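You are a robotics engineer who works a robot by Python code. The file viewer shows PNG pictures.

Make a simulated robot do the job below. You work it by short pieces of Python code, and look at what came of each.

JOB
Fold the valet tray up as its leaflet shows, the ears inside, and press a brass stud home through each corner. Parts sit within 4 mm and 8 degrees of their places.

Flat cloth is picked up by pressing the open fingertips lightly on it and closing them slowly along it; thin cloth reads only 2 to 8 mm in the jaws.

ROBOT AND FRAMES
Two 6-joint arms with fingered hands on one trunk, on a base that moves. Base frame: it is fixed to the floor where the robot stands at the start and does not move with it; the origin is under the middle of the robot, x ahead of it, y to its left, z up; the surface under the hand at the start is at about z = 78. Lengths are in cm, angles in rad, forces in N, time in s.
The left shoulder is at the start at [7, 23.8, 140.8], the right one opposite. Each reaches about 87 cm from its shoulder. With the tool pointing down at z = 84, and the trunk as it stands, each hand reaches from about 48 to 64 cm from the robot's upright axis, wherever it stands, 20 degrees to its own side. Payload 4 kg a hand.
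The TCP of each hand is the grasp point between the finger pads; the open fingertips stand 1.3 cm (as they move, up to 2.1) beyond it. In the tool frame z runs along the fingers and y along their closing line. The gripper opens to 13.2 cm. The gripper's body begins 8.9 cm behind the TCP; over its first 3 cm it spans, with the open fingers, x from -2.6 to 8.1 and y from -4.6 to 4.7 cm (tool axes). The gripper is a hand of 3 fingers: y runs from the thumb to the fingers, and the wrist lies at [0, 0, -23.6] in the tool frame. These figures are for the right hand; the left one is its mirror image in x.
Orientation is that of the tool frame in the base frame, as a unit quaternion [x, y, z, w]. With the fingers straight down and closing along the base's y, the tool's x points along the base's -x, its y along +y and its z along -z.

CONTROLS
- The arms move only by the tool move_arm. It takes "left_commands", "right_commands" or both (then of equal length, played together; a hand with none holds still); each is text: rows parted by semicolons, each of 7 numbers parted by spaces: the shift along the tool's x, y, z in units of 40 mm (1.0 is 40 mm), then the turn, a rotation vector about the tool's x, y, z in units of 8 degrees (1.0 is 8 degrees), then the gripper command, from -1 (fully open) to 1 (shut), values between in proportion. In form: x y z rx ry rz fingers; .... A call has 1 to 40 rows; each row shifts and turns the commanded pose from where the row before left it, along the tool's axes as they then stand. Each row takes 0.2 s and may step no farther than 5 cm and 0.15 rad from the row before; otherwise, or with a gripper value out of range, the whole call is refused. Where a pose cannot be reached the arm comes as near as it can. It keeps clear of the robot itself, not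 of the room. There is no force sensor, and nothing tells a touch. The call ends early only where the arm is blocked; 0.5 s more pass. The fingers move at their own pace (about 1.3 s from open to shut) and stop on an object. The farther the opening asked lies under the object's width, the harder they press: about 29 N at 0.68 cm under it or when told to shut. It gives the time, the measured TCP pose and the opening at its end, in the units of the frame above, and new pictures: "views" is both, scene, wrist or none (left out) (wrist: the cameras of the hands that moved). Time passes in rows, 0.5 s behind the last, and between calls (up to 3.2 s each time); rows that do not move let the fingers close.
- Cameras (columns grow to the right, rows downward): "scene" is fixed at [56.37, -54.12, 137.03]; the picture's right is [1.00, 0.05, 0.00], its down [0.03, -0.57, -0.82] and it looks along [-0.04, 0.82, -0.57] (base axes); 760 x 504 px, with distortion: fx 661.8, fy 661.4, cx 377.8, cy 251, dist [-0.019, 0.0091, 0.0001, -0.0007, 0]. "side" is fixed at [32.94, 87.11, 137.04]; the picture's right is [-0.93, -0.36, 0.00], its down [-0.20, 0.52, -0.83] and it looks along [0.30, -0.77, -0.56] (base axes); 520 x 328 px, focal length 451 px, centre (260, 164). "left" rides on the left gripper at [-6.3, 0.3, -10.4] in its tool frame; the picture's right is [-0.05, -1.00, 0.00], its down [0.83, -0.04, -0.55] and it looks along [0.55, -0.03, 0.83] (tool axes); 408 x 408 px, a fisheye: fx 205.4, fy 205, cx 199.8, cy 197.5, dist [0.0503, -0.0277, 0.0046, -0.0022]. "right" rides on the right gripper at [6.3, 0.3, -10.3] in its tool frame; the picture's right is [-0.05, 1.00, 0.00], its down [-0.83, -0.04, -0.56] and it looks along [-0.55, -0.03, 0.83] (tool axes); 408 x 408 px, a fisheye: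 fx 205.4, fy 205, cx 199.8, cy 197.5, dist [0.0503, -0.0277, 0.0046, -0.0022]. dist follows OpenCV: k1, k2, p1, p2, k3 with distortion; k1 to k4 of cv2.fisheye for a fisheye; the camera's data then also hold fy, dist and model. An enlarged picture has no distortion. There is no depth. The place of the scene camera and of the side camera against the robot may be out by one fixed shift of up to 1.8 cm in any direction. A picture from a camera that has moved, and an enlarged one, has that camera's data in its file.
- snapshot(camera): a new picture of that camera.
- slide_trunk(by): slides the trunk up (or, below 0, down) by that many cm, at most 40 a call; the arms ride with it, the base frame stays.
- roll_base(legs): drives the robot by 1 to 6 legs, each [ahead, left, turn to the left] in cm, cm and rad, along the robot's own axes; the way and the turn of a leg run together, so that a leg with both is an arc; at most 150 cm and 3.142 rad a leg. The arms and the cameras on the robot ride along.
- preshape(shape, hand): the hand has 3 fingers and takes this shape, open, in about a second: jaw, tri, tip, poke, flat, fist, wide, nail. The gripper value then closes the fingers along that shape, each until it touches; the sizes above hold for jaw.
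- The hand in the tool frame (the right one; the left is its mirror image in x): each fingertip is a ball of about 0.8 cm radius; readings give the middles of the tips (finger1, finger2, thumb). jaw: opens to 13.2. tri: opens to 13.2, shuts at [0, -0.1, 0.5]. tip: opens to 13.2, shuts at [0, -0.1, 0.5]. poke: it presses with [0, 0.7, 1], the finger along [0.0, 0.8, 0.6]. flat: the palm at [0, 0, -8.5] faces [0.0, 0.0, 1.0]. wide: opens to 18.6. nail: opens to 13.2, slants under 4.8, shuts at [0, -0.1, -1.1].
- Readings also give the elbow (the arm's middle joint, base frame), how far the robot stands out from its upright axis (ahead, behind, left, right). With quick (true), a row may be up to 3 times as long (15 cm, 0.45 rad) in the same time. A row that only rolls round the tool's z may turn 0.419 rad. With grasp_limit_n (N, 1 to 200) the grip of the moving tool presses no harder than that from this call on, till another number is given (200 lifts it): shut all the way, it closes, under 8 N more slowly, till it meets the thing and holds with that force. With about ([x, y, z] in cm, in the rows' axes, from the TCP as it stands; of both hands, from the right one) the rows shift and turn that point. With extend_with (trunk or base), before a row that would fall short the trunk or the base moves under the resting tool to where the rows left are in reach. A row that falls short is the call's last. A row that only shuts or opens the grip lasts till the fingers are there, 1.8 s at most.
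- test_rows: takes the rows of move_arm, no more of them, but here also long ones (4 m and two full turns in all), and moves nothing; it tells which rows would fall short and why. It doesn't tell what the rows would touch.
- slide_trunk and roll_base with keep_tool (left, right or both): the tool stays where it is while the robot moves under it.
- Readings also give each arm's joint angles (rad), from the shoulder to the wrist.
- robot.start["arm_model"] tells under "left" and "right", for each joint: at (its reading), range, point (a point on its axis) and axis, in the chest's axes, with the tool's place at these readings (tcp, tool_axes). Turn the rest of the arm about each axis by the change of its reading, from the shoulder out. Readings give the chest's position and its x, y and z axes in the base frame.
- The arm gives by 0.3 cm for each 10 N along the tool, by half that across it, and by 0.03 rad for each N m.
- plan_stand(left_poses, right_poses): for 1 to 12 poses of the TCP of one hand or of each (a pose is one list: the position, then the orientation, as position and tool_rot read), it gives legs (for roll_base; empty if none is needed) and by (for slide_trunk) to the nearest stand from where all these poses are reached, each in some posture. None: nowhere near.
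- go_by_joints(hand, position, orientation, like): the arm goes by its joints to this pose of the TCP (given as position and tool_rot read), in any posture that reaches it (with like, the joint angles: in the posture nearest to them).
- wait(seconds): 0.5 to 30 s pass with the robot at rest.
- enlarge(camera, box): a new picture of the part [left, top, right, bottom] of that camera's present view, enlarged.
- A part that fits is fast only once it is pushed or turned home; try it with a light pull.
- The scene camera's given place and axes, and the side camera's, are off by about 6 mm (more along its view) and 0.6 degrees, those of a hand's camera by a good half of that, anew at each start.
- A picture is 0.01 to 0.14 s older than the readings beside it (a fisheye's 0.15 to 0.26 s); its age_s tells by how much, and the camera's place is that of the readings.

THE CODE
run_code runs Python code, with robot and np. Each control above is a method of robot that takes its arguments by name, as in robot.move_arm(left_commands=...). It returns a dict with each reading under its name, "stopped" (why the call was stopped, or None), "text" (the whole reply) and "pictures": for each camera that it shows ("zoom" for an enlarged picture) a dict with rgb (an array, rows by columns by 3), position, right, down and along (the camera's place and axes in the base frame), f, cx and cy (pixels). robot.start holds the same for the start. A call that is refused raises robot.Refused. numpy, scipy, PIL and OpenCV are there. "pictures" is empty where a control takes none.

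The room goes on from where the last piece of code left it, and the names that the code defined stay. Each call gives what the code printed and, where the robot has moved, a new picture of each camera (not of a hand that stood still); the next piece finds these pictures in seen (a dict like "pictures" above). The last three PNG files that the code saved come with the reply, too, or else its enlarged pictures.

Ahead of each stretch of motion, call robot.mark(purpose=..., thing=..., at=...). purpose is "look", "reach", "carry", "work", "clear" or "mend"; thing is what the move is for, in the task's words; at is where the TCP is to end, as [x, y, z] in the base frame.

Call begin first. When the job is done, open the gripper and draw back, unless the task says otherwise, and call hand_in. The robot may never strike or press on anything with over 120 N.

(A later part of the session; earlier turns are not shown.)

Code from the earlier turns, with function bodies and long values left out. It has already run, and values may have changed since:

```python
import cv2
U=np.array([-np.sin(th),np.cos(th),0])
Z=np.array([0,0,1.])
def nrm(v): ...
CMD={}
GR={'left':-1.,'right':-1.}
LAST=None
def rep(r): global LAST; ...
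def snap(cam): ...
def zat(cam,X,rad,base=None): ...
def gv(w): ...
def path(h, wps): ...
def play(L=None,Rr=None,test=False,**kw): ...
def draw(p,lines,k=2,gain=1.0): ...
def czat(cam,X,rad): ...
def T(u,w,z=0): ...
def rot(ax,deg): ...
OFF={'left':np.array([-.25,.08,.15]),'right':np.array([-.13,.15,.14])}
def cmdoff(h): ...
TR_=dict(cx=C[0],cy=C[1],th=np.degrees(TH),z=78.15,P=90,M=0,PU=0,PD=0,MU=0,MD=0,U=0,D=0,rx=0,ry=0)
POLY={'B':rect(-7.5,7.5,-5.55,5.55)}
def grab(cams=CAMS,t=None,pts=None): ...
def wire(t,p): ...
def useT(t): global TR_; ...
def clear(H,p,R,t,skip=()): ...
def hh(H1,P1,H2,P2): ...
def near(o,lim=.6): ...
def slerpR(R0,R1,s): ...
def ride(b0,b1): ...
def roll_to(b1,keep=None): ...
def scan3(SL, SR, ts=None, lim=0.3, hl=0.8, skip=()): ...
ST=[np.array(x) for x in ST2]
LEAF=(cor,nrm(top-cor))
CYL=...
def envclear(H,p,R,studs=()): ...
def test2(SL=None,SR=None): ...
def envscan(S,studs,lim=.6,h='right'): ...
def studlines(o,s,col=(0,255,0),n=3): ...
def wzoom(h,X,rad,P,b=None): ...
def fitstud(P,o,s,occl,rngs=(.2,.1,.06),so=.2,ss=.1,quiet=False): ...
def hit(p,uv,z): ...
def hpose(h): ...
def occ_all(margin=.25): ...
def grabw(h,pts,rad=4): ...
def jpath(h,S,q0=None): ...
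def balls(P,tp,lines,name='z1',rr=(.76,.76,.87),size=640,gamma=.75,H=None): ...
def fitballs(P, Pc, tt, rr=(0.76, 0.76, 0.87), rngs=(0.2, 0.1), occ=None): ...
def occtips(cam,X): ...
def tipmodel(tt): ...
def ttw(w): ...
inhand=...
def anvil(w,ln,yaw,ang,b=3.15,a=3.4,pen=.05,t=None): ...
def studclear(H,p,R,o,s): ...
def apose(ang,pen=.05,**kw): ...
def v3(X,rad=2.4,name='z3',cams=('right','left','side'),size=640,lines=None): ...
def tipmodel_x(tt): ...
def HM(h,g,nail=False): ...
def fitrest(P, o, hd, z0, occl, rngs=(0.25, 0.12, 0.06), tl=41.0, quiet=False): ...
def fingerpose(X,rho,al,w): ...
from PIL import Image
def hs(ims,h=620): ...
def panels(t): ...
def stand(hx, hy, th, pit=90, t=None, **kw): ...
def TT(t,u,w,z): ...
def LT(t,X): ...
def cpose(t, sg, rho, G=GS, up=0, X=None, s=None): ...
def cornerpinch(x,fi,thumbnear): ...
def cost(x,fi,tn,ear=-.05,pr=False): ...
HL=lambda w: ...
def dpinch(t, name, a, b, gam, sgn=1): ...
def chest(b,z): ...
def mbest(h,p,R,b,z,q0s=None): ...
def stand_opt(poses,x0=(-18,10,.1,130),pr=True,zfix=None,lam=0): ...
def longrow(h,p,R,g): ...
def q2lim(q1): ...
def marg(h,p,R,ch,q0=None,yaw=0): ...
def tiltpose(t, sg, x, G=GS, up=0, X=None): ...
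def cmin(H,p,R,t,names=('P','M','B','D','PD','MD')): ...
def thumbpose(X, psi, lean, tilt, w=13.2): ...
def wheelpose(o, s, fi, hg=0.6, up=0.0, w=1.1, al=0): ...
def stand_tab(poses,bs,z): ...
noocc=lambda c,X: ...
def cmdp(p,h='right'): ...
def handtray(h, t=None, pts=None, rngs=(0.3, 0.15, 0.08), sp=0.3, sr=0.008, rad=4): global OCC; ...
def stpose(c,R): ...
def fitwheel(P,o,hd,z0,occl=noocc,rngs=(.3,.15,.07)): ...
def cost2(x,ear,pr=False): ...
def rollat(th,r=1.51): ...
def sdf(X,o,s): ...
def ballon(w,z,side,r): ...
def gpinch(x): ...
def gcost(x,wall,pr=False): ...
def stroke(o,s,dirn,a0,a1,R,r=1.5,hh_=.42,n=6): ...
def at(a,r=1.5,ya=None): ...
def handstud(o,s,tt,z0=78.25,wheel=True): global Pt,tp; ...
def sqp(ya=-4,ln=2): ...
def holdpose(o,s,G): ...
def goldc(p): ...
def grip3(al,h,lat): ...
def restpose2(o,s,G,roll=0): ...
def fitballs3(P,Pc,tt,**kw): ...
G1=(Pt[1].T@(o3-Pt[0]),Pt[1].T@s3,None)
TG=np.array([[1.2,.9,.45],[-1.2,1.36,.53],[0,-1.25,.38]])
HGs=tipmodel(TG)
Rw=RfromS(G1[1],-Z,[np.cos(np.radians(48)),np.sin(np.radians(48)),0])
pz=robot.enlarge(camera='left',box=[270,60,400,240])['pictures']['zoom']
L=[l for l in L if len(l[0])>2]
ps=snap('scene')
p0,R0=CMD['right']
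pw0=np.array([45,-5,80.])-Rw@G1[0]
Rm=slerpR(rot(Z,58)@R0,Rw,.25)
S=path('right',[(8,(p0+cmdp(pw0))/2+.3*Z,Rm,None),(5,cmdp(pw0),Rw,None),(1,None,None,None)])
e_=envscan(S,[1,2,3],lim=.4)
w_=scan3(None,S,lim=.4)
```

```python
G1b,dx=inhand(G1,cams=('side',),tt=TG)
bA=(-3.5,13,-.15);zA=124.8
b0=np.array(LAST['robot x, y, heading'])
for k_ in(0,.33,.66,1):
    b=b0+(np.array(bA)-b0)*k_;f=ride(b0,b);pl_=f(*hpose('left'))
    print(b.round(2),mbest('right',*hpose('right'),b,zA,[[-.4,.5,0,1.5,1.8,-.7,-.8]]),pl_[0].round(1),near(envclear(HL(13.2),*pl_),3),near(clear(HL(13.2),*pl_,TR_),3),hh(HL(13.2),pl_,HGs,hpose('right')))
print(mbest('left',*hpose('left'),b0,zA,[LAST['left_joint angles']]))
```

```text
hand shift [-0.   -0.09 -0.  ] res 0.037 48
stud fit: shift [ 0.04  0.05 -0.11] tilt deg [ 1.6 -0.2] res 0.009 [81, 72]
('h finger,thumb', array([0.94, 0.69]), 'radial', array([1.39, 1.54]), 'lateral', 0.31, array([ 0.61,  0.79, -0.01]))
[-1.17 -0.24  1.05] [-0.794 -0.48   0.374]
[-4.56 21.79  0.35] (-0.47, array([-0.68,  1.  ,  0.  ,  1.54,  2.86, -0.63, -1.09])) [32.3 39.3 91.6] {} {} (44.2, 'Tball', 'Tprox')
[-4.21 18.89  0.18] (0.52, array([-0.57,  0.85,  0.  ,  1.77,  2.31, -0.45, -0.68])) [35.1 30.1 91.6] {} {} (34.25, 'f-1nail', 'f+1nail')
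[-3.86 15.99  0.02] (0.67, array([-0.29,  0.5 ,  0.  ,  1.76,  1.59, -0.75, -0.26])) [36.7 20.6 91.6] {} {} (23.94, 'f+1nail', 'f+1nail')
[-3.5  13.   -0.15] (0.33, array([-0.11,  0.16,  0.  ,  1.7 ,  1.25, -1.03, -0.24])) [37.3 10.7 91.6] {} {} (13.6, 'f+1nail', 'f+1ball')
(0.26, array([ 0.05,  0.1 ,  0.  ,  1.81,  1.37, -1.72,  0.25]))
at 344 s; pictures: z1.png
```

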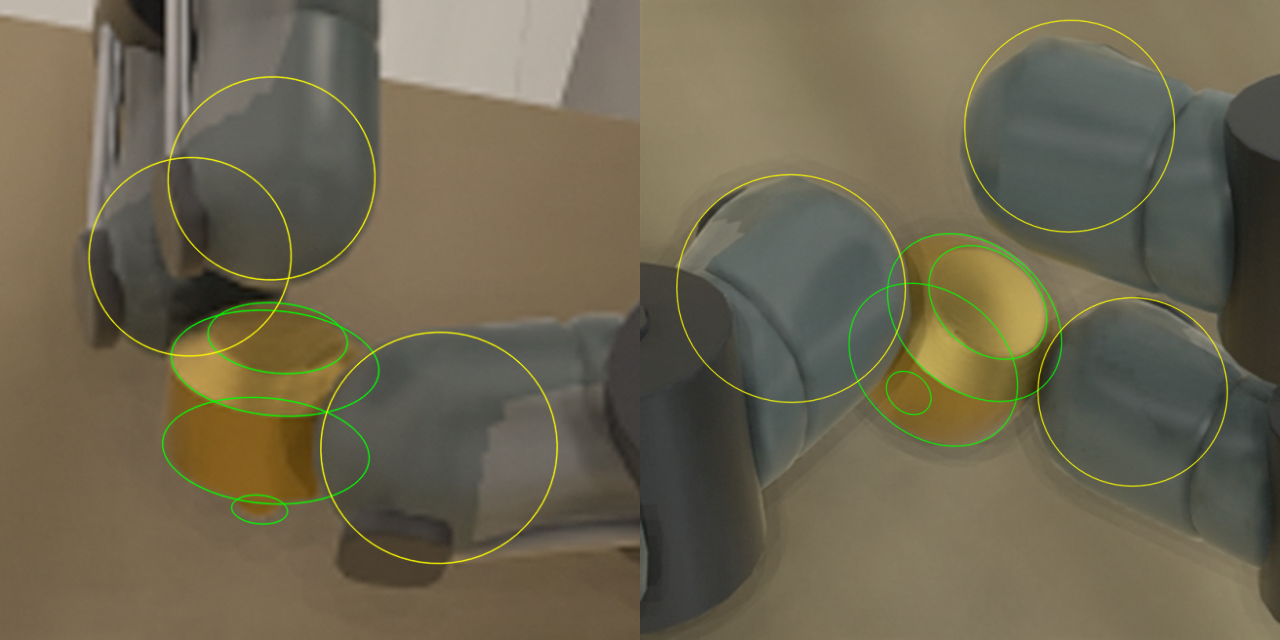

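```python
G1=G1b
print([mbest('right',*hpose('right'),b0+(np.array(bA)-b0)*k_,137.3,[[-.4,.5,0,1.3,2,-.7,-.8]])[0] for k_ in(.15,.33,.66,1)])
robot.mark(purpose='reach',thing='valet tray',at=[37.3,10.7,91.6])
r=robot.preshape(shape='jaw',hand='left');rep(r);WIDE=False;GR['left']=-1.
r=roll_to(bA,keep='right')
r=robot.slide_trunk(by=zA-LAST['chest position'][2],keep_tool='both');rep(r)
for h in('left','right'): c=cmdoff(h);print(h,OFF[h],c);OFF[h]=c[0]
```

```text
[0.4, 0.67, 0.49, 0.28]
t 345.0 stopped None base [-4.56, 21.79, 0.35] chest [-4.43, 21.91, 137.33]
left [32.33 39.29 91.65] err [-0.08  0.29  0.2 ] rot [ 0.1  0.4 -0.2] w 13.12 [[-1.14, 7.42, 0.46], [1.17, 7.34, 0.45], [-0.01, -7.52, 0.4]] [0.047, 0.051, 0.0, 1.421, 1.279, -1.628, -0.122]
right [44.49 -5.23 81.32] err [ 0.62 -0.59  0.05] rot [0.3 0.4 0.1] w 0.93 [[1.17, 0.95, 0.33], [-1.13, 1.36, 0.53], [0.02, -1.23, 0.38]] [-0.485, 0.667, 0.0, 1.189, 2.662, -0.764, -1.216]
t 349.8 stopped None base [-3.29, 13.44, -0.149] chest [-3.45, 13.26, 137.47]
left [37.19 10.75 91.64] err [-0.22 -0.11  0.19] rot [ 0.2  0.4 -0.3] w 13.12 [[-1.14, 7.42, 0.46], [1.17, 7.34, 0.45], [-0.01, -7.52, 0.4]] [0.045, 0.051, 0.0, 1.424, 1.279, -1.628, -0.122]
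right [44.38 -5.25 81.59] err [ 0.51 -0.61  0.32] rot [0.4 0.1 0.2] w 0.91 [[1.17, 0.95, 0.33], [-1.17, 1.37, 0.52], [0.02, -1.23, 0.38]] [0.01, 0.117, 0.0, 1.154, 1.491, -0.958, -0.744]
left [-0.06  0.33  0.13] (array([-0.26, -0.3 ,  0.13]), array([0.04, 0.18, 0.04]))
right [ 0.52 -0.45  0.08] (array([ 0.47, -0.55,  0.19]), array([ 0.05, -0.06,  0.14]))
t 352.4 stopped None base [-3.29, 13.45, -0.149] chest [-3.35, 13.21, 124.71]
left [37.21 10.59 91.63] err [-0.2  -0.27  0.18] rot [ 0.2  0.4 -0.3] w 13.12 [[-1.14, 7.42, 0.46], [1.17, 7.34, 0.45], [-0.01, -7.52, 0.4]] [0.047, 0.075, 0.0, 1.826, 1.347, -1.731, 0.271]
right [44.34 -5.22 81.62] err [ 0.47 -0.58  0.35] rot [0.4 0.1 0.2] w 0.91 [[1.17, 0.95, 0.33], [-1.17, 1.37, 0.52], [0.02, -1.23, 0.38]] [-0.11, 0.178, 0.0, 1.696, 1.278, -1.028, -0.243]
left [-0.26 -0.3   0.13] (array([-0.26, -0.3 ,  0.13]), array([0.06, 0.02, 0.03]))
right [ 0.47 -0.55  0.19] (array([ 0.47, -0.55,  0.19]), array([ 0.01, -0.03,  0.17]))
at 352 s; pictures: scene, left, side
```

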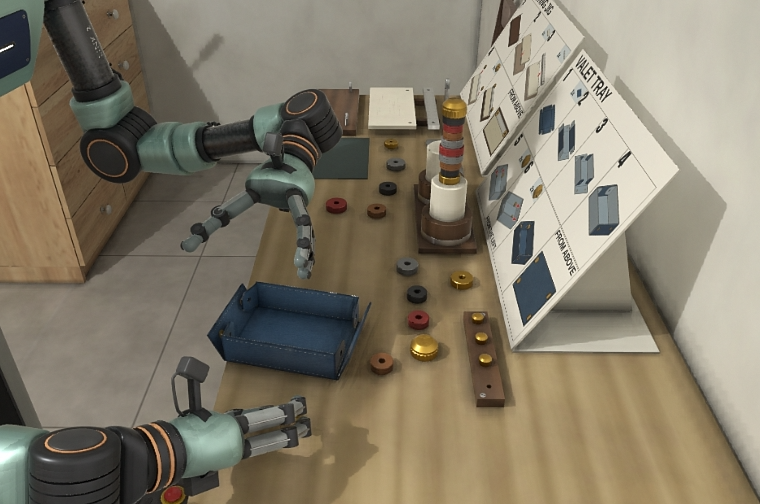

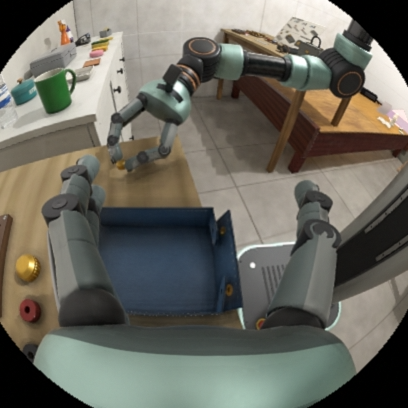

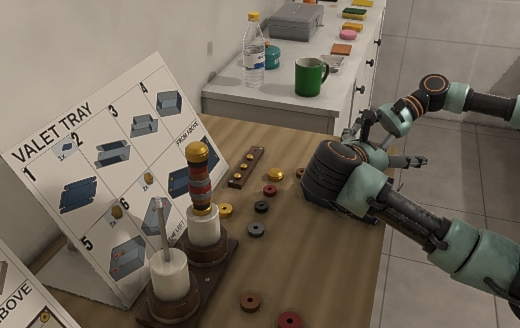

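```python
OCC=occ_all();P=grab(cams=('scene',))+grabw('left',[T(a,b_,2) for a in(6,-2) for b_ in(4,-4)])
t,Pq=fit2(P,['cx','cy','th','P','M','PU','PD','MU','MD','U','D'],rngs=(.3,.15,.08));useT(t)
def dpinch2(t,a,b,gam,dD=0,dth=0,name='D',sgn=1):
    o,e1,e2,nn=panels(t)[name];c=o+a*e1+b*e2;tt_=dict(t);tt_[name]+=dD;tt_['th']+=dth;R=dpinch(tt_,name,a,b,gam,sgn)[1];return c-.5*R[:,2],R
pF,RF=dpinch2(TR_,-.35,2.8,60,4,4);gL=gv(1.7)
for w in(.3,1.7): print(near(clear(HL(w),pF,RF,TR_),.6),near(envclear(HL(w),pF,RF,[1,2,3]),2.5))
up=panels(TR_)['D'][2];hovL=pF+2.6*up-.5*RF[:,2]
p0,R0=CMD['left']
SL=path('left',[(6,cmdp(hovL+3.2*Z-1.8*RF[:,2]+1.2*U,'left'),slerpR(R0,RF,.85),gL),(4,cmdp(hovL,'left'),RF,gL),(1,None,None,None)])
w_=scan3(SL,None,lim=.5);e_=envscan(SL,[1,2,3],lim=1.,h='left');print(w_,e_,[m for m,q in jpath('left',SL)])
if min(w_,e_)>.2 and test2(SL,None):
    robot.mark(purpose='reach',thing='valet tray',at=list(pF));play(SL,None)
    Pl=hpose('left');ttL=np.array(LAST['left_fingertips']);tpl=ttL@Pl[1].T+Pl[0];X=tpl.mean(0)-1.2*up
    Pf=[czat('scene',X,4.),czat('side',X,4.),wzoom('left',X,4.,Pl)];balls(Pf,tpl,wire(TR_,Pf[0]),size=640)
```

```text
{'cx': 41.99, 'cy': 10.26, 'th': 79.87, 'P': 83.75, 'M': 90.44, 'PU': 78.89, 'PD': 79.7, 'MU': 85.76, 'MD': 91.47, 'U': 66.22, 'D': 68.61} {'P': 163, 'PU': 91, 'M': 310, 'MU': 21, 'U': 128, 'MD': 5} med res mm 0.1 {'left': [0.07, 0.08, -0.16], 'scene': [0.0, 0.09, 0.01]}
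{'MD': (0.45, 'Tnail'), 'D': (-0.18, 'Tball'), 'table': (0.58, 'f+1nail')} {'cap': (2.45, 'f+1prox'), 'wash': (1.16, 'f+1dist'), 'tower': (0.47, 'wrist'), 'table': (0.58, 'f+1nail')}
{'MD': (0.39, 'Tnail'), 'D': (0.58, 'Tball'), 'table': (0.37, 'f+1nail')} {'cap': (2.16, 'f+1mid'), 'wash': (0.72, 'f+1nail'), 'tower': (0.47, 'wrist'), 'table': (0.37, 'f+1nail')}
3 {'tower': (0.64, 'wrist')}
4 {'tower': (-0.63, 'wrist')}
5 {'tower': (-1.18, 'wrist')}
6 {'tower': (-1.23, 'wrist')}
7 {'tower': (-0.98, 'wrist')}
8 {'tower': (-0.62, 'wrist')}
9 {'tower': (-0.42, 'wrist')}
10 {'tower': (-0.42, 'wrist')}
0.77 -1.23 [0.24, 0.23, 0.23, 0.23, 0.23, 0.23, 0.25, 0.26, 0.25, 0.25, 0.25]
at 352 s; pictures: 2509_zoom.png, 2510_zoom.png, 2511_zoom.png
```

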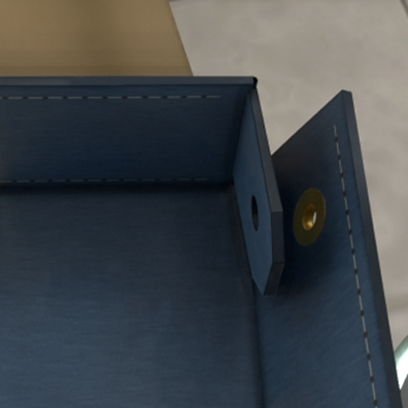

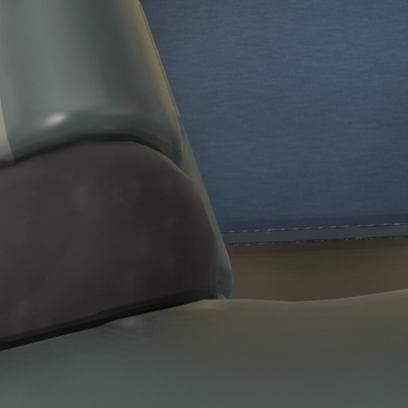

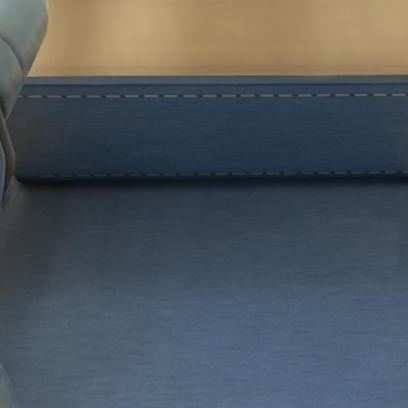

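```python
tw=[(63.5,36.5,4.2,79,84),(63.5,36.5,2.7,84,90.5),(63.5,36.5,1.9,90.5,102)]
a_=np.linspace(0,2*np.pi,30);Lt=[(np.c_[x+r_*np.cos(a_),y+r_*np.sin(a_),np.full(30,z)],(0,255,0)) for x,y,r_,z0,z1 in tw for z in(z0,z1)]
Pf=[czat('scene',[63.5,36.5,90],15),czat('side',[63.5,36.5,90],15)]
Image.fromarray(hs([draw(p,Lt,k=2) for p in Pf],600)).save('z1.png')
```

```text
at 352 s; pictures: z1.png
```

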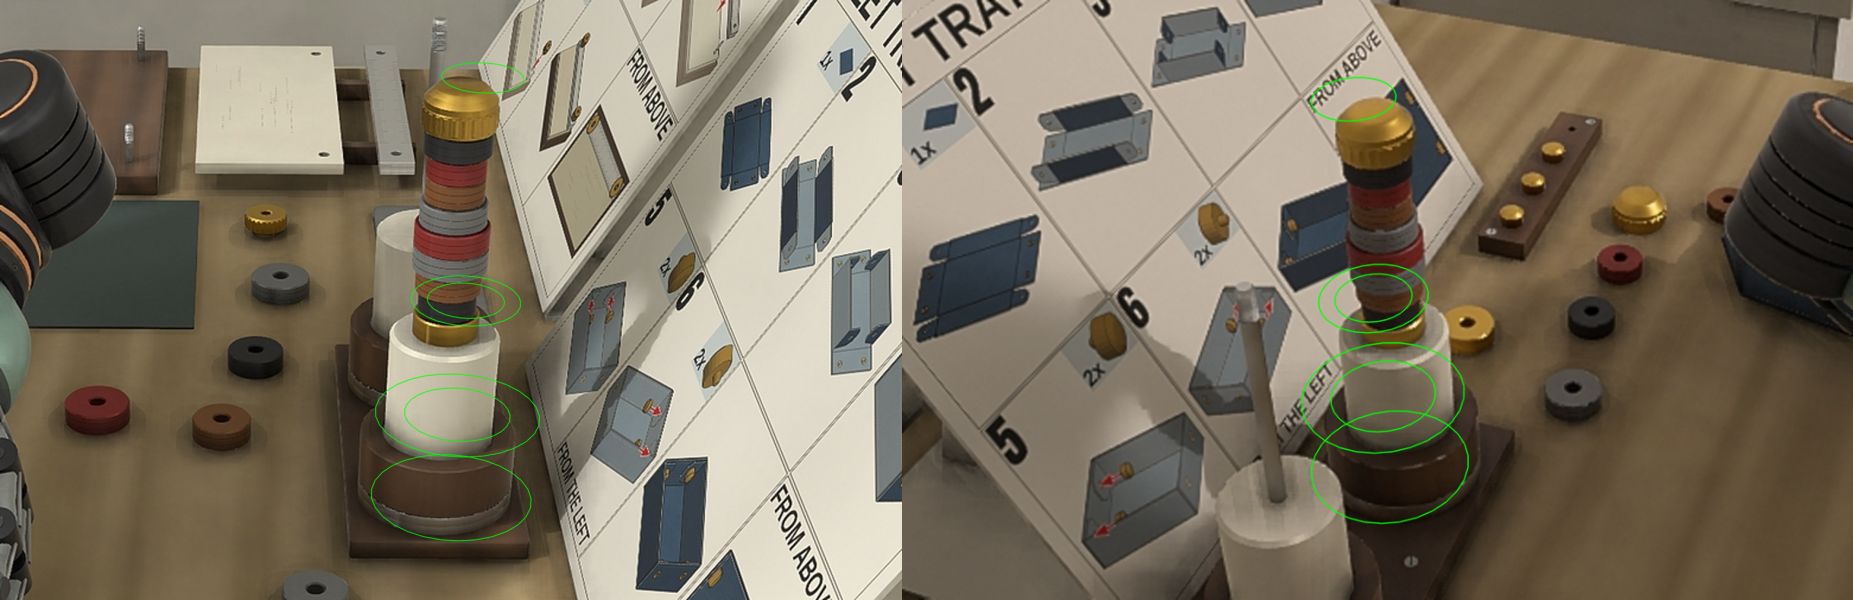

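```python
import inspect
from PIL import Image
a=robot.snapshot(camera='scene')['pictures']['scene']['rgb'];b=robot.snapshot(camera='side')['pictures']['side']['rgb']
Image.fromarray(a).resize((1520,1008)).save('s0.png');Image.fromarray(b).resize((1040,656)).save('s1.png')
print(LAST['text'] if 'text' in LAST else LAST)
```

```text
time_s: 352.4
left_position: [37.21, 10.59, 91.63]
left_tool_rot: [0.64, 0.505, -0.458, 0.356]
left_grip_width: 13.12
left_shape: jaw
left_fingertips: [[-1.14, 7.42, 0.46], [1.17, 7.34, 0.45], [-0.01, -7.52, 0.4]]
left_joint angles: [0.047, 0.075, 0.0, 1.826, 1.347, -1.731, 0.271]
left_elbow: [11.82, 37.62, 93.0]
right_position: [44.34, -5.22, 81.62]
right_tool_rot: [0.648, 0.521, 0.548, -0.092]
right_grip_width: 0.91
right_shape: tip
right_fingertips: [[1.17, 0.95, 0.33], [-1.17, 1.37, 0.52], [0.02, -1.23, 0.38]]
right_joint angles: [-0.11, 0.178, 0.0, 1.696, 1.278, -1.028, -0.243]
right_elbow: [-1.65, -17.22, 93.3]
trunk travel left (down, up): [-69.4, 24.6]
robot x, y, heading: [-3.29, 13.45, -0.149]
stands out: [53.6, 26.3, 31.0, 35.5]
chest position: [-3.35, 13.21, 124.71]
chest axes: [[0.9887, -0.1501, -0.0018], [0.1501, 0.9887, 0.0002], [0.0017, -0.0004, 1.0]]
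at 352 s; pictures: s0.png, s1.png
```

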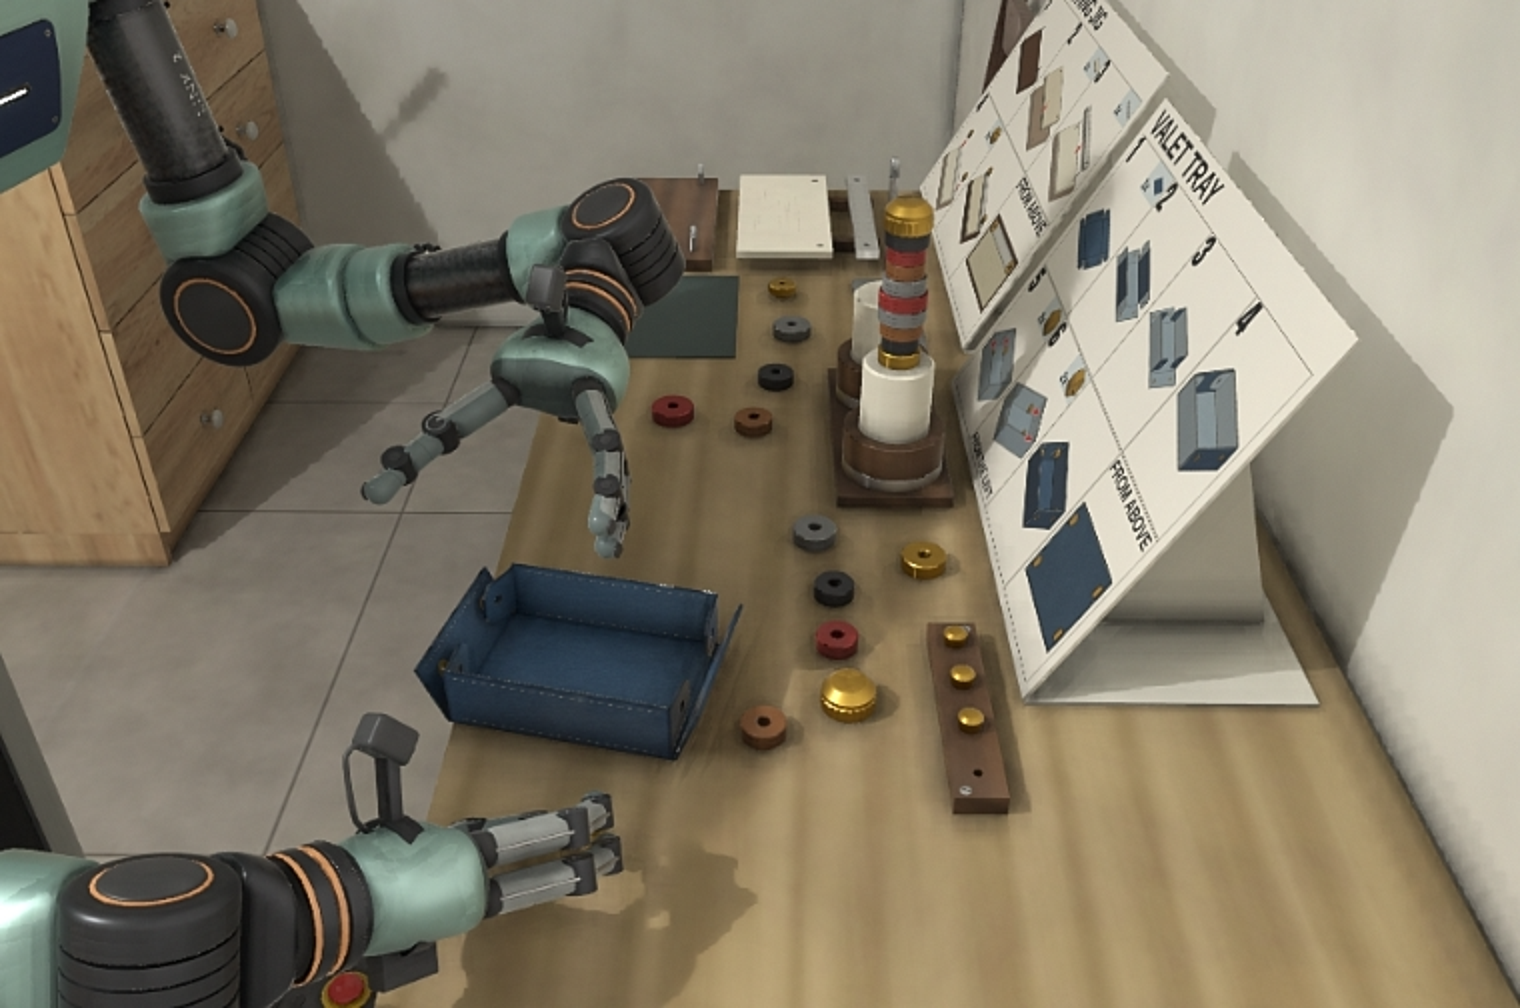

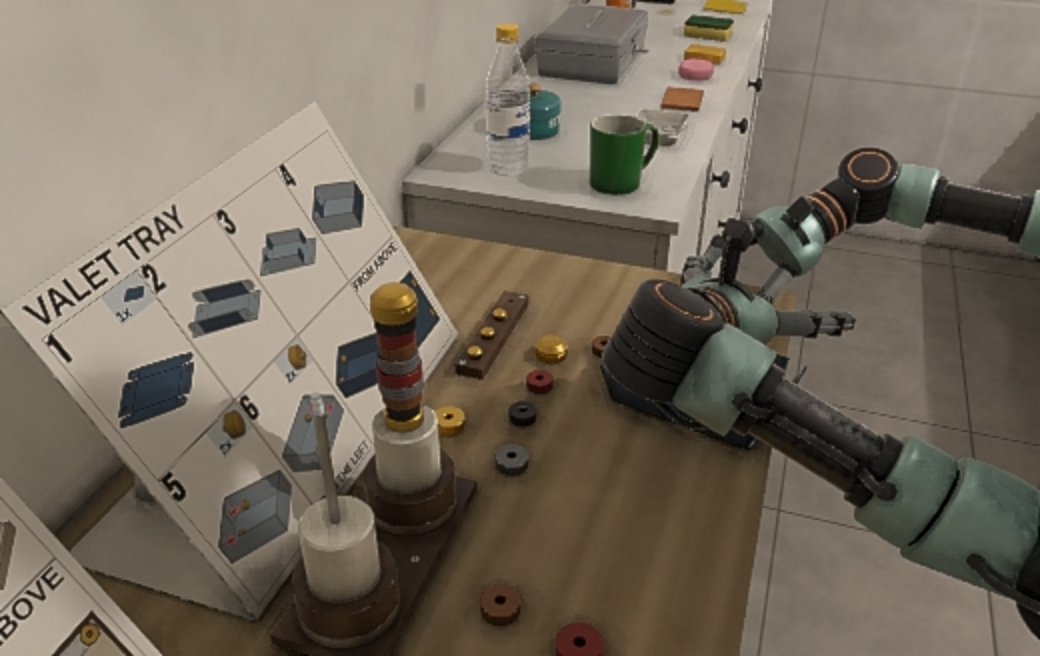

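```python
ims=[]
for box in([480,145,550,215],[485,175,555,245],[495,210,575,330]):
    p=robot.enlarge(camera='scene',box=box)['pictures']['zoom']['rgb'];ims.append(cv2.resize(p,(int(p.shape[1]*600/p.shape[0]),600)))
Image.fromarray(np.hstack(ims)).save('s0.png')
ims=[]
for box in([95,230,160,290],[130,185,185,245],[160,130,235,205]):
    p=robot.enlarge(camera='side',box=box)['pictures']['zoom']['rgb'];ims.append(cv2.resize(p,(int(p.shape[1]*600/p.shape[0]),600)))
Image.fromarray(np.hstack(ims)).save('s1.png')
```

```text
at 352 s; pictures: none, as the robot has not moved
```

View /tmp/s0.png

```text
The path /tmp/s0.png does not exist. Please provide a valid path.
```

```python
import os;print(os.getcwd())
for n in('s0','s1'):
    im=Image.open(n+'.png');print(im.size);im.resize((1700,int(im.size[1]*1700/im.size[0]))).save(n+'b.png')
```

```text
/workdir/runs/start0
(2706, 600)
(2853, 600)
at 352 s; pictures: s0b.png, s1b.png
```

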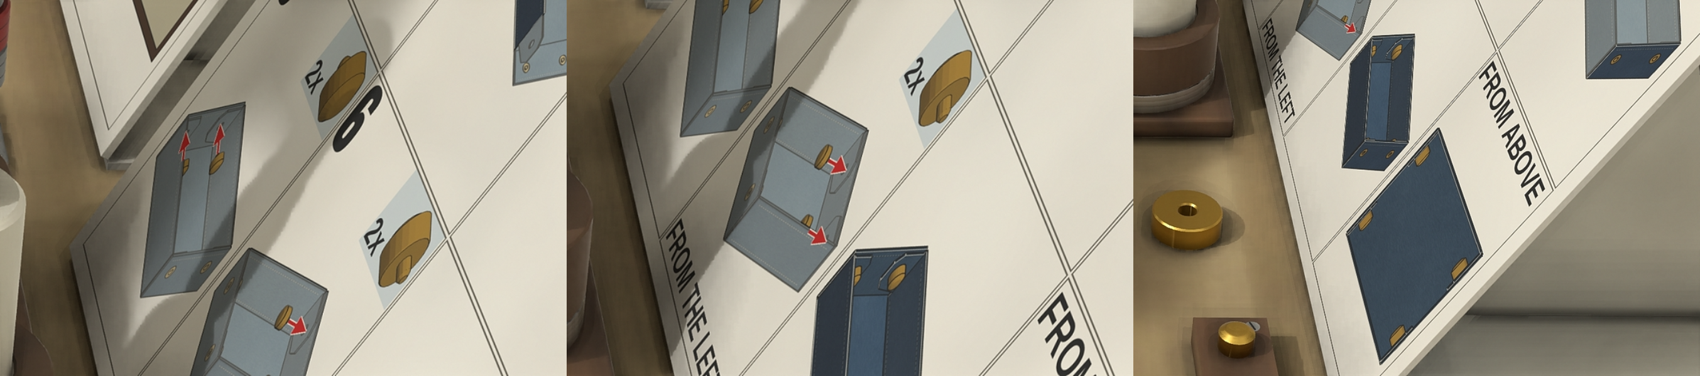

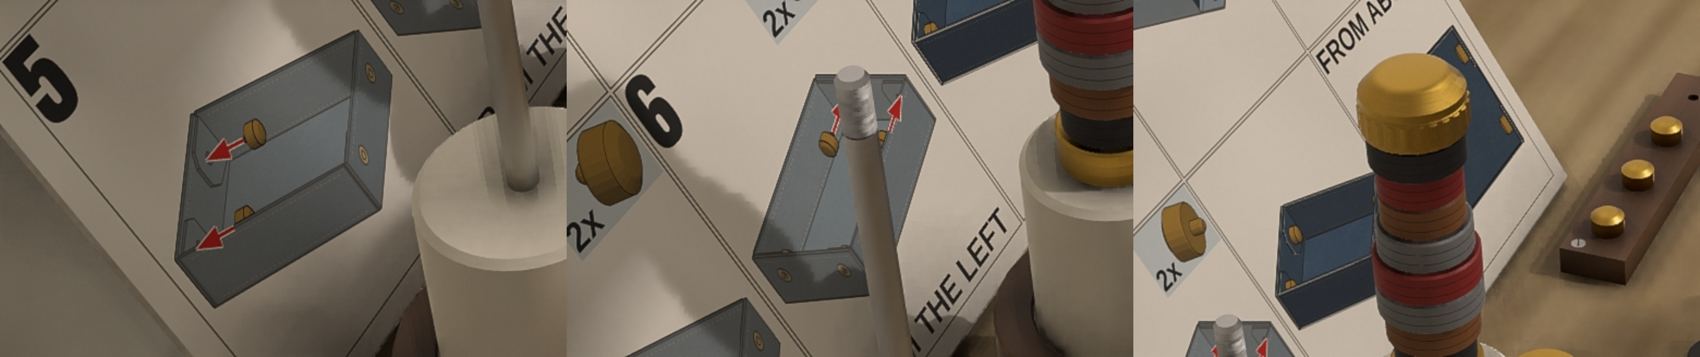

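```python
CYL=list(CYL[:9])+[(62.8,36.5,4.0,83.2),(62.8,36.5,2.8,89.3),(62.8,36.5,1.9,100.8)]
def envclear(H,p,R,studs=()):
    X=H[0]@R.T+p;o={}
    def put(n,d): d=d-H[1];k=np.argmin(d);o[n]=min(o.get(n,(9,'')),(round(float(d[k]),2),str(H[2][k])))
    for i,(x,y,r,zt) in enumerate(CYL): put('cap' if i<2 else 'tower' if i>=9 else 'wash',np.hypot(np.maximum(np.hypot(X[:,0]-x,X[:,1]-y)-r,0),np.maximum(X[:,2]-zt,0)))
    for j in studs: put('stud%d'%j,np.hypot(np.maximum(np.hypot(*(X[:,:2]-ST[j][:2]).T)-.8,0),np.maximum(X[:,2]-80.35,0)))
    a=nrm(ST[3]-ST[0]);b=np.cross(a,Z);Y=X-(ST[0]+ST[3])/2;put('rack',np.sqrt(np.maximum(abs(Y@a)-8.1,0)**2+np.maximum(abs(Y@b)-1.55,0)**2+np.maximum(X[:,2]-79.41,0)**2))
    c,u_=LEAF;w_=nrm(a-u_*(a@u_));n_=np.cross(u_,w_);n_*=-np.sign(n_[0]);Y=X-c;put('leaf',np.hypot(np.maximum(Y@n_,0),np.maximum(-(Y@w_),0)))
    put('table',np.where(X[:,0]>34.1-.046*X[:,1]-H[1],X[:,2]-78.05,9));return o
print(len(SL));
for i,(p,R,g) in enumerate(SL):
    w=(1-g)/2*13.2
    print(i,p.round(2),round(w,2),near(clear(HL(w),p+OFF['left'],R,TR_),1.0),near(envclear(HL(w),p+OFF['left'],R,[1,2,3]),3))
print(pF,RF.round(2))
H=HL(2);print(set(H[2]));print(H[0].min(0),H[0].max(0))
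```

```text
11
0 [40.81 10.97 90.98] 11.28 {} {}
1 [43.91 11.05 90.43] 9.37 {} {}
2 [46.6  11.09 89.8 ] 7.45 {} {}
3 [48.75 11.12 89.11] 5.53 {} {'tower': (2.32, 'wrist')}
4 [50.26 11.13 88.37] 3.62 {} {'tower': (1.09, 'wrist')}
5 [51.   11.13 87.58] 1.7 {} {'tower': (0.57, 'wrist')}
6 [51.3  10.86 86.5 ] 1.7 {} {'tower': (0.55, 'wrist')}
7 [51.54 10.26 85.15] 1.7 {} {'tower': (0.84, 'wrist')}
8 [51.7   9.67 84.01] 1.7 {'D': (0.77, 'f+1ball')} {'wash': (2.59, 'f+1nail'), 'tower': (1.22, 'wrist')}
9 [51.75  9.4  83.53] 1.7 {'D': (0.8, 'f+1ball')} {'cap': (2.95, 'f+1mid'), 'wash': (2.03, 'f+1nail'), 'tower': (1.44, 'wrist')}
10 [51.75  9.4  83.53] 1.7 {'D': (0.8, 'f+1ball')} {'cap': (2.95, 'f+1mid'), 'wash': (2.03, 'f+1nail'), 'tower': (1.44, 'wrist')}
[50.43705122  8.84002974 80.99576973] [[-0.2   0.95 -0.24]
 [ 0.52 -0.1  -0.85]
 [-0.83 -0.3  -0.48]]
{np.str_('Tball'), np.str_('cam'), np.str_('Tdist'), np.str_('Tnail'), np.str_('f-1nail'), np.str_('Tprox'), np.str_('f-1ball'), np.str_('f+1ball'), np.str_('f+1prox'), np.str_('Tmid'), np.str_('f+1mid'), np.str_('f-1dist'), np.str_('f-1mid'), np.str_('wrist'), np.str_('f-1prox'), np.str_('f+1dist'), np.str_('f+1nail'), np.str_('palm')}
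[ -7.          -4.57709924 -23.6       ] [1.56       4.68       1.45487182]
at 352 s; pictures: none, as the robot has not moved
```

```python
print(H[1][H[2]=='wrist'],H[0][H[2]=='wrist'])
def leftpath(gam,dD,dth,a=-.35,b=2.8,up=2.6):
    pF,RF=dpinch2(TR_,a,b,gam,dD,dth);e2=panels(TR_)['D'][2]
    ph=cmdp(pF+up*e2,'left')
    return pF,RF,path('left',[(6,ph+np.array([-.9,1.0,3.6]),RF,gv(1.7)),(4,ph,RF,gv(1.7)),(1,ph,RF,gv(1.7))])
for gam,dD,dth in[(60,4,4),(57,6,7),(57,4,8),(55,5,8),(60,5,9),(55,3,10)]:
    pF,RF,S=leftpath(gam,dD,dth)
    S2=S+[(cmdp(pF,'left'),RF,gv(1.7))]
    e=[envclear(HL((1-g)*6.6),p+OFF['left'],R,[1,2,3]) for p,R,g in S2];c=[clear(HL((1-g)*6.6),p+OFF['left'],R,TR_) for p,R,g in S2]
    print(gam,dD,dth,'tower',min(x['tower'] for x in e),'wash',min(x['wash'] for x in e),'cap',min(x['cap'] for x in e),near(c[-1],.9),'marg',min(m for m,q in jpath('left',S2)))
```

```text
[3.9 3.9 3.9 6. ] [[  0.    0.  -15. ]
 [  0.    0.  -17. ]
 [  0.    0.  -19. ]
 [  0.    0.  -23.6]]
60 4 4 tower (1.61, 'wrist') wash (0.72, 'f+1nail') cap (2.16, 'f+1mid') {'MD': (0.39, 'Tnail'), 'D': (0.58, 'Tball'), 'table': (0.37, 'f+1nail')} marg 0.23
57 6 7 tower (2.73, 'wrist') wash (0.79, 'f+1nail') cap (2.45, 'f+1mid') {'MD': (0.3, 'Tnail'), 'D': (0.57, 'Tball'), 'table': (0.44, 'f+1nail')} marg 0.21
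57 4 8 tower (2.62, 'wrist') wash (0.85, 'f+1nail') cap (2.49, 'f+1mid') {'MD': (0.26, 'Tnail'), 'D': (0.57, 'Tball'), 'table': (0.38, 'f+1nail')} marg 0.21
55 5 8 tower (2.99, 'wrist') wash (0.86, 'f+1nail') cap (2.51, 'f+1mid') {'MD': (0.28, 'Tnail'), 'D': (0.57, 'Tball'), 'table': (0.42, 'f+1nail')} marg 0.2
60 5 9 tower (2.76, 'wrist') wash (0.81, 'f+1nail') cap (2.59, 'f+1mid') {'MD': (0.21, 'Tnail'), 'D': (0.57, 'Tball'), 'table': (0.39, 'f+1nail')} marg 0.21
55 3 10 tower (3.04, 'wrist') wash (0.94, 'f+1nail') cap (2.63, 'f+1mid') {'MD': (0.2, 'Tnail'), 'D': (0.57, 'Tball'), 'table': (0.37, 'f+1nail')} marg 0.2
at 352 s; pictures: none, as the robot has not moved
```

```python
pF,RF,SL=leftpath(57,6,7)
ok=all(min(v[0] for v in clear(HL((1-g)*6.6),p+OFF['left'],R,TR_).values())>.5 for p,R,g in SL)
print(ok)
if ok and test2(SL=SL):
    robot.mark(purpose='reach',thing='far end wall of the valet tray',at=[float(v) for v in pF])
    r=play(SL,None)
    print(cmdoff('left'))
```

```text
True
t 355.0 stopped None base [-3.29, 13.45, -0.149] chest [-3.35, 13.26, 124.82]
left [51.3   8.68 83.41] err [-0.3  -0.29  0.1 ] rot [ 0.3  0.5 -0.5] w 1.53 [[-1.16, 0.87, 0.32], [1.23, 0.91, 0.32], [-0.02, -1.16, 0.03]] [0.499, 0.0, 0.0, 1.1, 1.014, -1.66, 0.302]
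right [44.36 -5.25 81.58] err [ 0.49 -0.61  0.31] rot [0.4 0.1 0.2] w 0.91 [[1.17, 0.95, 0.33], [-1.17, 1.37, 0.52], [0.02, -1.23, 0.38]] [-0.112, 0.18, 0.0, 1.695, 1.279, -1.028, -0.246]
(array([-0.26, -0.38, -0.03]), array([-0.05,  0.09,  0.12]))
at 355 s; pictures: scene, left, side
```

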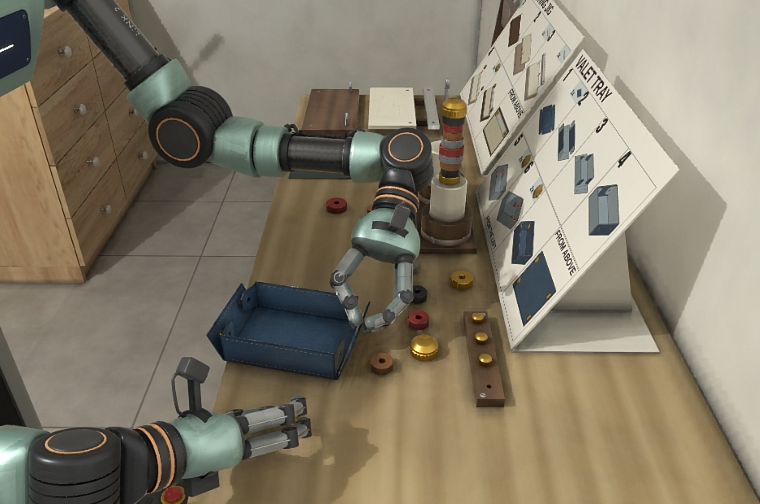

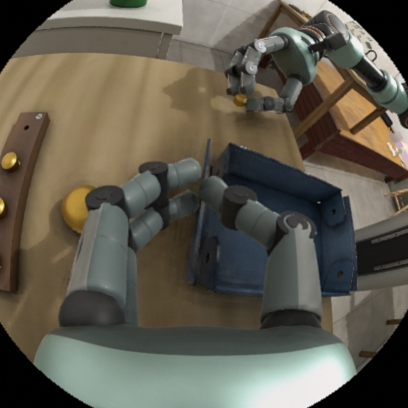

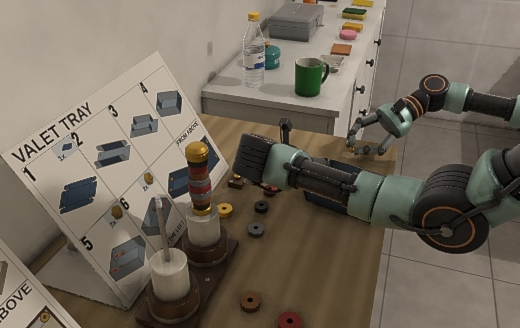

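```python
OFF['left']=np.array([-.28,-.33,.08])
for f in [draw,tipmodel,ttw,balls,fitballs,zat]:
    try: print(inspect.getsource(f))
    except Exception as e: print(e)
Pl=hpose('left');X=Pl[0]+np.array([-.5,0,-1.5])
ps=[czat('scene',X,5),wzoom('left',X,5,Pl)]
def tipc(h,P=None):
    P=P or hpose(h);return np.array(LAST[h+'_fingertips'])@P[1].T+P[0]
def circ(c,r,p):
    v=nrm(c-p['position']);a=nrm(np.cross(v,Z));b=np.cross(v,a);t=np.linspace(0,2*np.pi,33);return c+r*(np.outer(np.cos(t),a)+np.outer(np.sin(t),b))
ims=[draw(p,wire(TR_,p)+[(circ(c,.8,p),(255,255,0)) for c in tipc('left')],k=2,gain=1.3) for p in ps]
Image.fromarray(np.hstack([cv2.resize(i,(int(i.shape[1]*700/i.shape[0]),700)) for i in ims])).save('z1.png')
```

```text
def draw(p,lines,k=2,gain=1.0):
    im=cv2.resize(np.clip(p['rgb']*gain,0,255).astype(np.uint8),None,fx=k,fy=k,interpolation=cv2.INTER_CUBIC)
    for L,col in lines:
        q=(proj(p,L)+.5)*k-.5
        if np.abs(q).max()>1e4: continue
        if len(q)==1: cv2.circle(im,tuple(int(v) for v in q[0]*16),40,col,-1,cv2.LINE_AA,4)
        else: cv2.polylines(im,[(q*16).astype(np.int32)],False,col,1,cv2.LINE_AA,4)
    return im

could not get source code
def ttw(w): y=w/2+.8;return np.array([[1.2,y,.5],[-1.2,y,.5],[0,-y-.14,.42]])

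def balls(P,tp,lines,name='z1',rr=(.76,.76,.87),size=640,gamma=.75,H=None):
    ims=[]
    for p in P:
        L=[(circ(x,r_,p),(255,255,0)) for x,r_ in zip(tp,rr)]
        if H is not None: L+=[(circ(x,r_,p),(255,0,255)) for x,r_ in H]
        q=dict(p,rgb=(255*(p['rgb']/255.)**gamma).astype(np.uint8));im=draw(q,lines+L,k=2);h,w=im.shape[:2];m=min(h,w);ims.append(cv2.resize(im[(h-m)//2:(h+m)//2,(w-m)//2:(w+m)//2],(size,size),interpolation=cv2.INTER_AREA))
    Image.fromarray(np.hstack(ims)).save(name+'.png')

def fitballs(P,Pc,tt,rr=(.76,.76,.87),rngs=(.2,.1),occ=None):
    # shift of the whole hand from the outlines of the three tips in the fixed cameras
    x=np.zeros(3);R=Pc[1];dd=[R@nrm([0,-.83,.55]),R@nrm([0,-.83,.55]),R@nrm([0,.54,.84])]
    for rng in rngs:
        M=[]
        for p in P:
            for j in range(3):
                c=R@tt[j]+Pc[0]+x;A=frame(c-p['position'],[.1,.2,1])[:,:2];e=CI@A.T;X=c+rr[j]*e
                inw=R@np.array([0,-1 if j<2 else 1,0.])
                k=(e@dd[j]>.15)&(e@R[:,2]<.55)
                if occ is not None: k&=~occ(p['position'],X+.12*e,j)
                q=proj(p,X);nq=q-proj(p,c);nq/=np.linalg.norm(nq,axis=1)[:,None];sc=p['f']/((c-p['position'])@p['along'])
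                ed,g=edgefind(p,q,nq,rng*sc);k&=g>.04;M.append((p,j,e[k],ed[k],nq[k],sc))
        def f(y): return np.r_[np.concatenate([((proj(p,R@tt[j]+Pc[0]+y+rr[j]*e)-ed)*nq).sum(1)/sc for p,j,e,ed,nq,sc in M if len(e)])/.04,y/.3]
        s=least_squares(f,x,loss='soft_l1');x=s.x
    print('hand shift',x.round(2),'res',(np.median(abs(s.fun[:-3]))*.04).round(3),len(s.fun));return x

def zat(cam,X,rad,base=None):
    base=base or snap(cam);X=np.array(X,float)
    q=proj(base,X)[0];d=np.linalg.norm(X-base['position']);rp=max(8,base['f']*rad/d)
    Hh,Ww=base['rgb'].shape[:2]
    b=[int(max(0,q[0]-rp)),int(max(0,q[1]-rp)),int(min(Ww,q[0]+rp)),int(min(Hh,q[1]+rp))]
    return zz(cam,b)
at 355 s; pictures: z1.png
```

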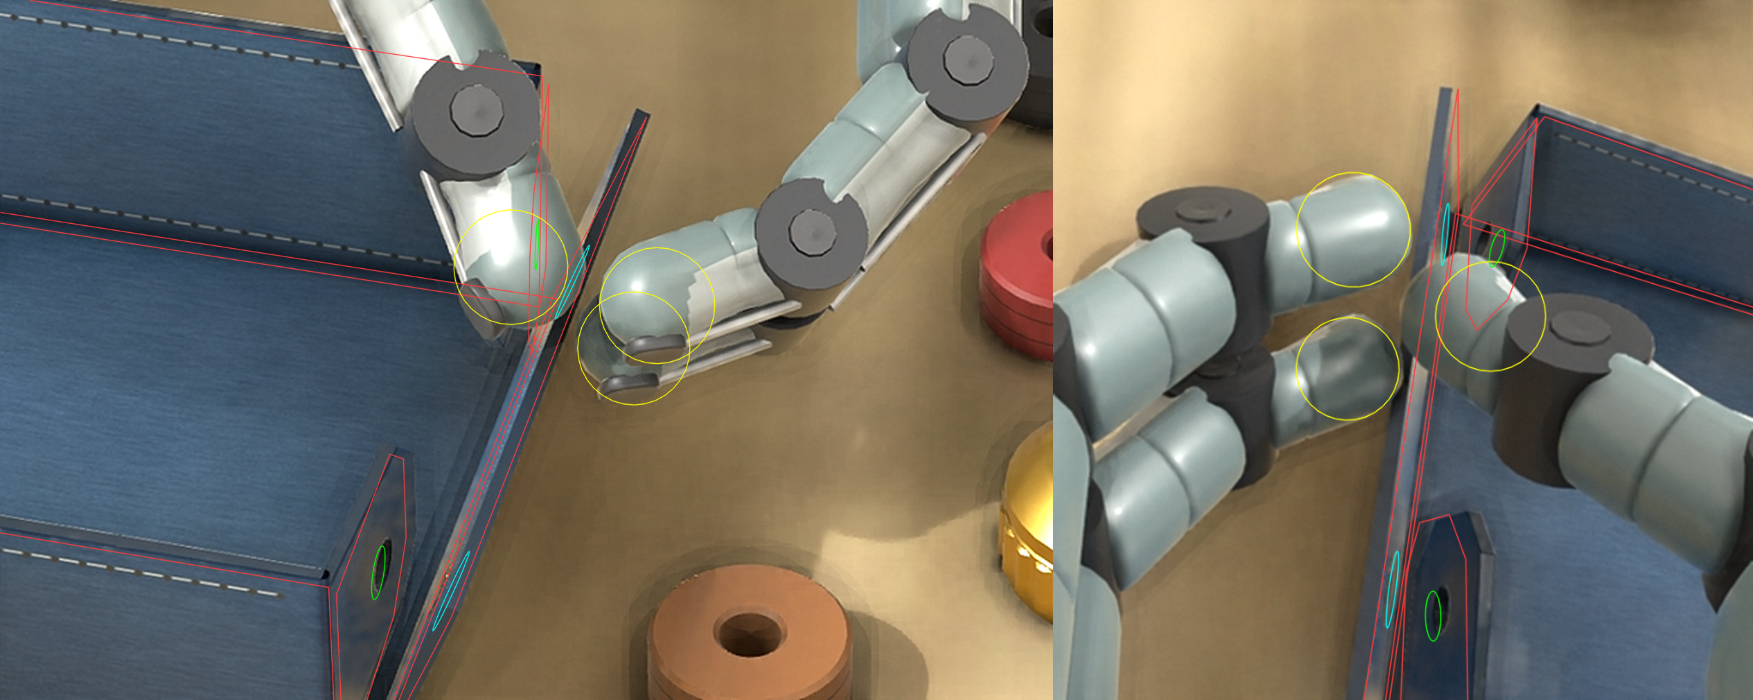

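```python
r=robot.snapshot(camera='left');print([k for k in r if k!='text']);print(r['text'][:1500])
print(GR,[round(float(g),3) for p,R,g in SL])
```

```text
['stopped', 'taken', 'pictures']
taken
{'left': np.float64(0.7424242424242424), 'right': np.float64(0.9696969696969697)} [-0.71, -0.419, -0.129, 0.162, 0.452, 0.742, 0.742, 0.742, 0.742, 0.742, 0.742]
at 355 s; pictures: none, as the robot has not moved
```

```python
r=robot.wait(seconds=.5);rep(r)
Pl=hpose('left');X=Pl[0]+np.array([-.5,0,-1.5])
ps=[czat('scene',X,6),wzoom('left',X,6,Pl),wzoom('right',X,6,hpose('right'))]
ims=[draw(p,wire(TR_,p)+[(circ(c,.8,p),(255,255,0)) for c in tipc('left')],k=2,gain=1.3) for p in ps]
def crop(i): h,w=i.shape[:2];m=min(h,w);return cv2.resize(i[(h-m)//2:(h+m)//2,(w-m)//2:(w+m)//2],(620,620),interpolation=cv2.INTER_AREA)
Image.fromarray(np.hstack([crop(i) for i in ims])).save('z1.png')
o,e1,e2,nn=panels(TR_)['D'];print([np.round([(c-o)@e1,(c-o)@e2,(c-o)@nn],2) for c in tipc('left')]);print(POLY['D'])
```

```text
t 355.5 stopped None base [-3.29, 13.45, -0.149] chest [-3.36, 13.26, 124.82]
left [51.28  8.68 83.41] err [-0.32 -0.29  0.1 ] rot [ 0.3  0.5 -0.5] w 1.63 [[-1.15, 1.61, 0.49], [1.22, 1.6, 0.48], [0.06, -1.84, 0.44]] [0.499, 0.0, 0.0, 1.1, 1.014, -1.66, 0.302]
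right [44.36 -5.25 81.58] err [ 0.49 -0.61  0.31] rot [0.4 0.1 0.2] w 0.91 [[1.17, 0.95, 0.33], [-1.17, 1.37, 0.52], [0.02, -1.23, 0.38]] [-0.112, 0.18, 0.0, 1.695, 1.279, -1.028, -0.246]
[array([-0.78,  6.5 , -1.56]), array([ 0.45,  4.47, -1.62]), array([-0.52,  5.14,  1.82])]
[[-5.57  0.  ]
 [ 5.57  0.  ]
 [ 5.52  4.2 ]
 [-5.52  4.2 ]]
at 356 s; pictures: scene, side, z1.png
```

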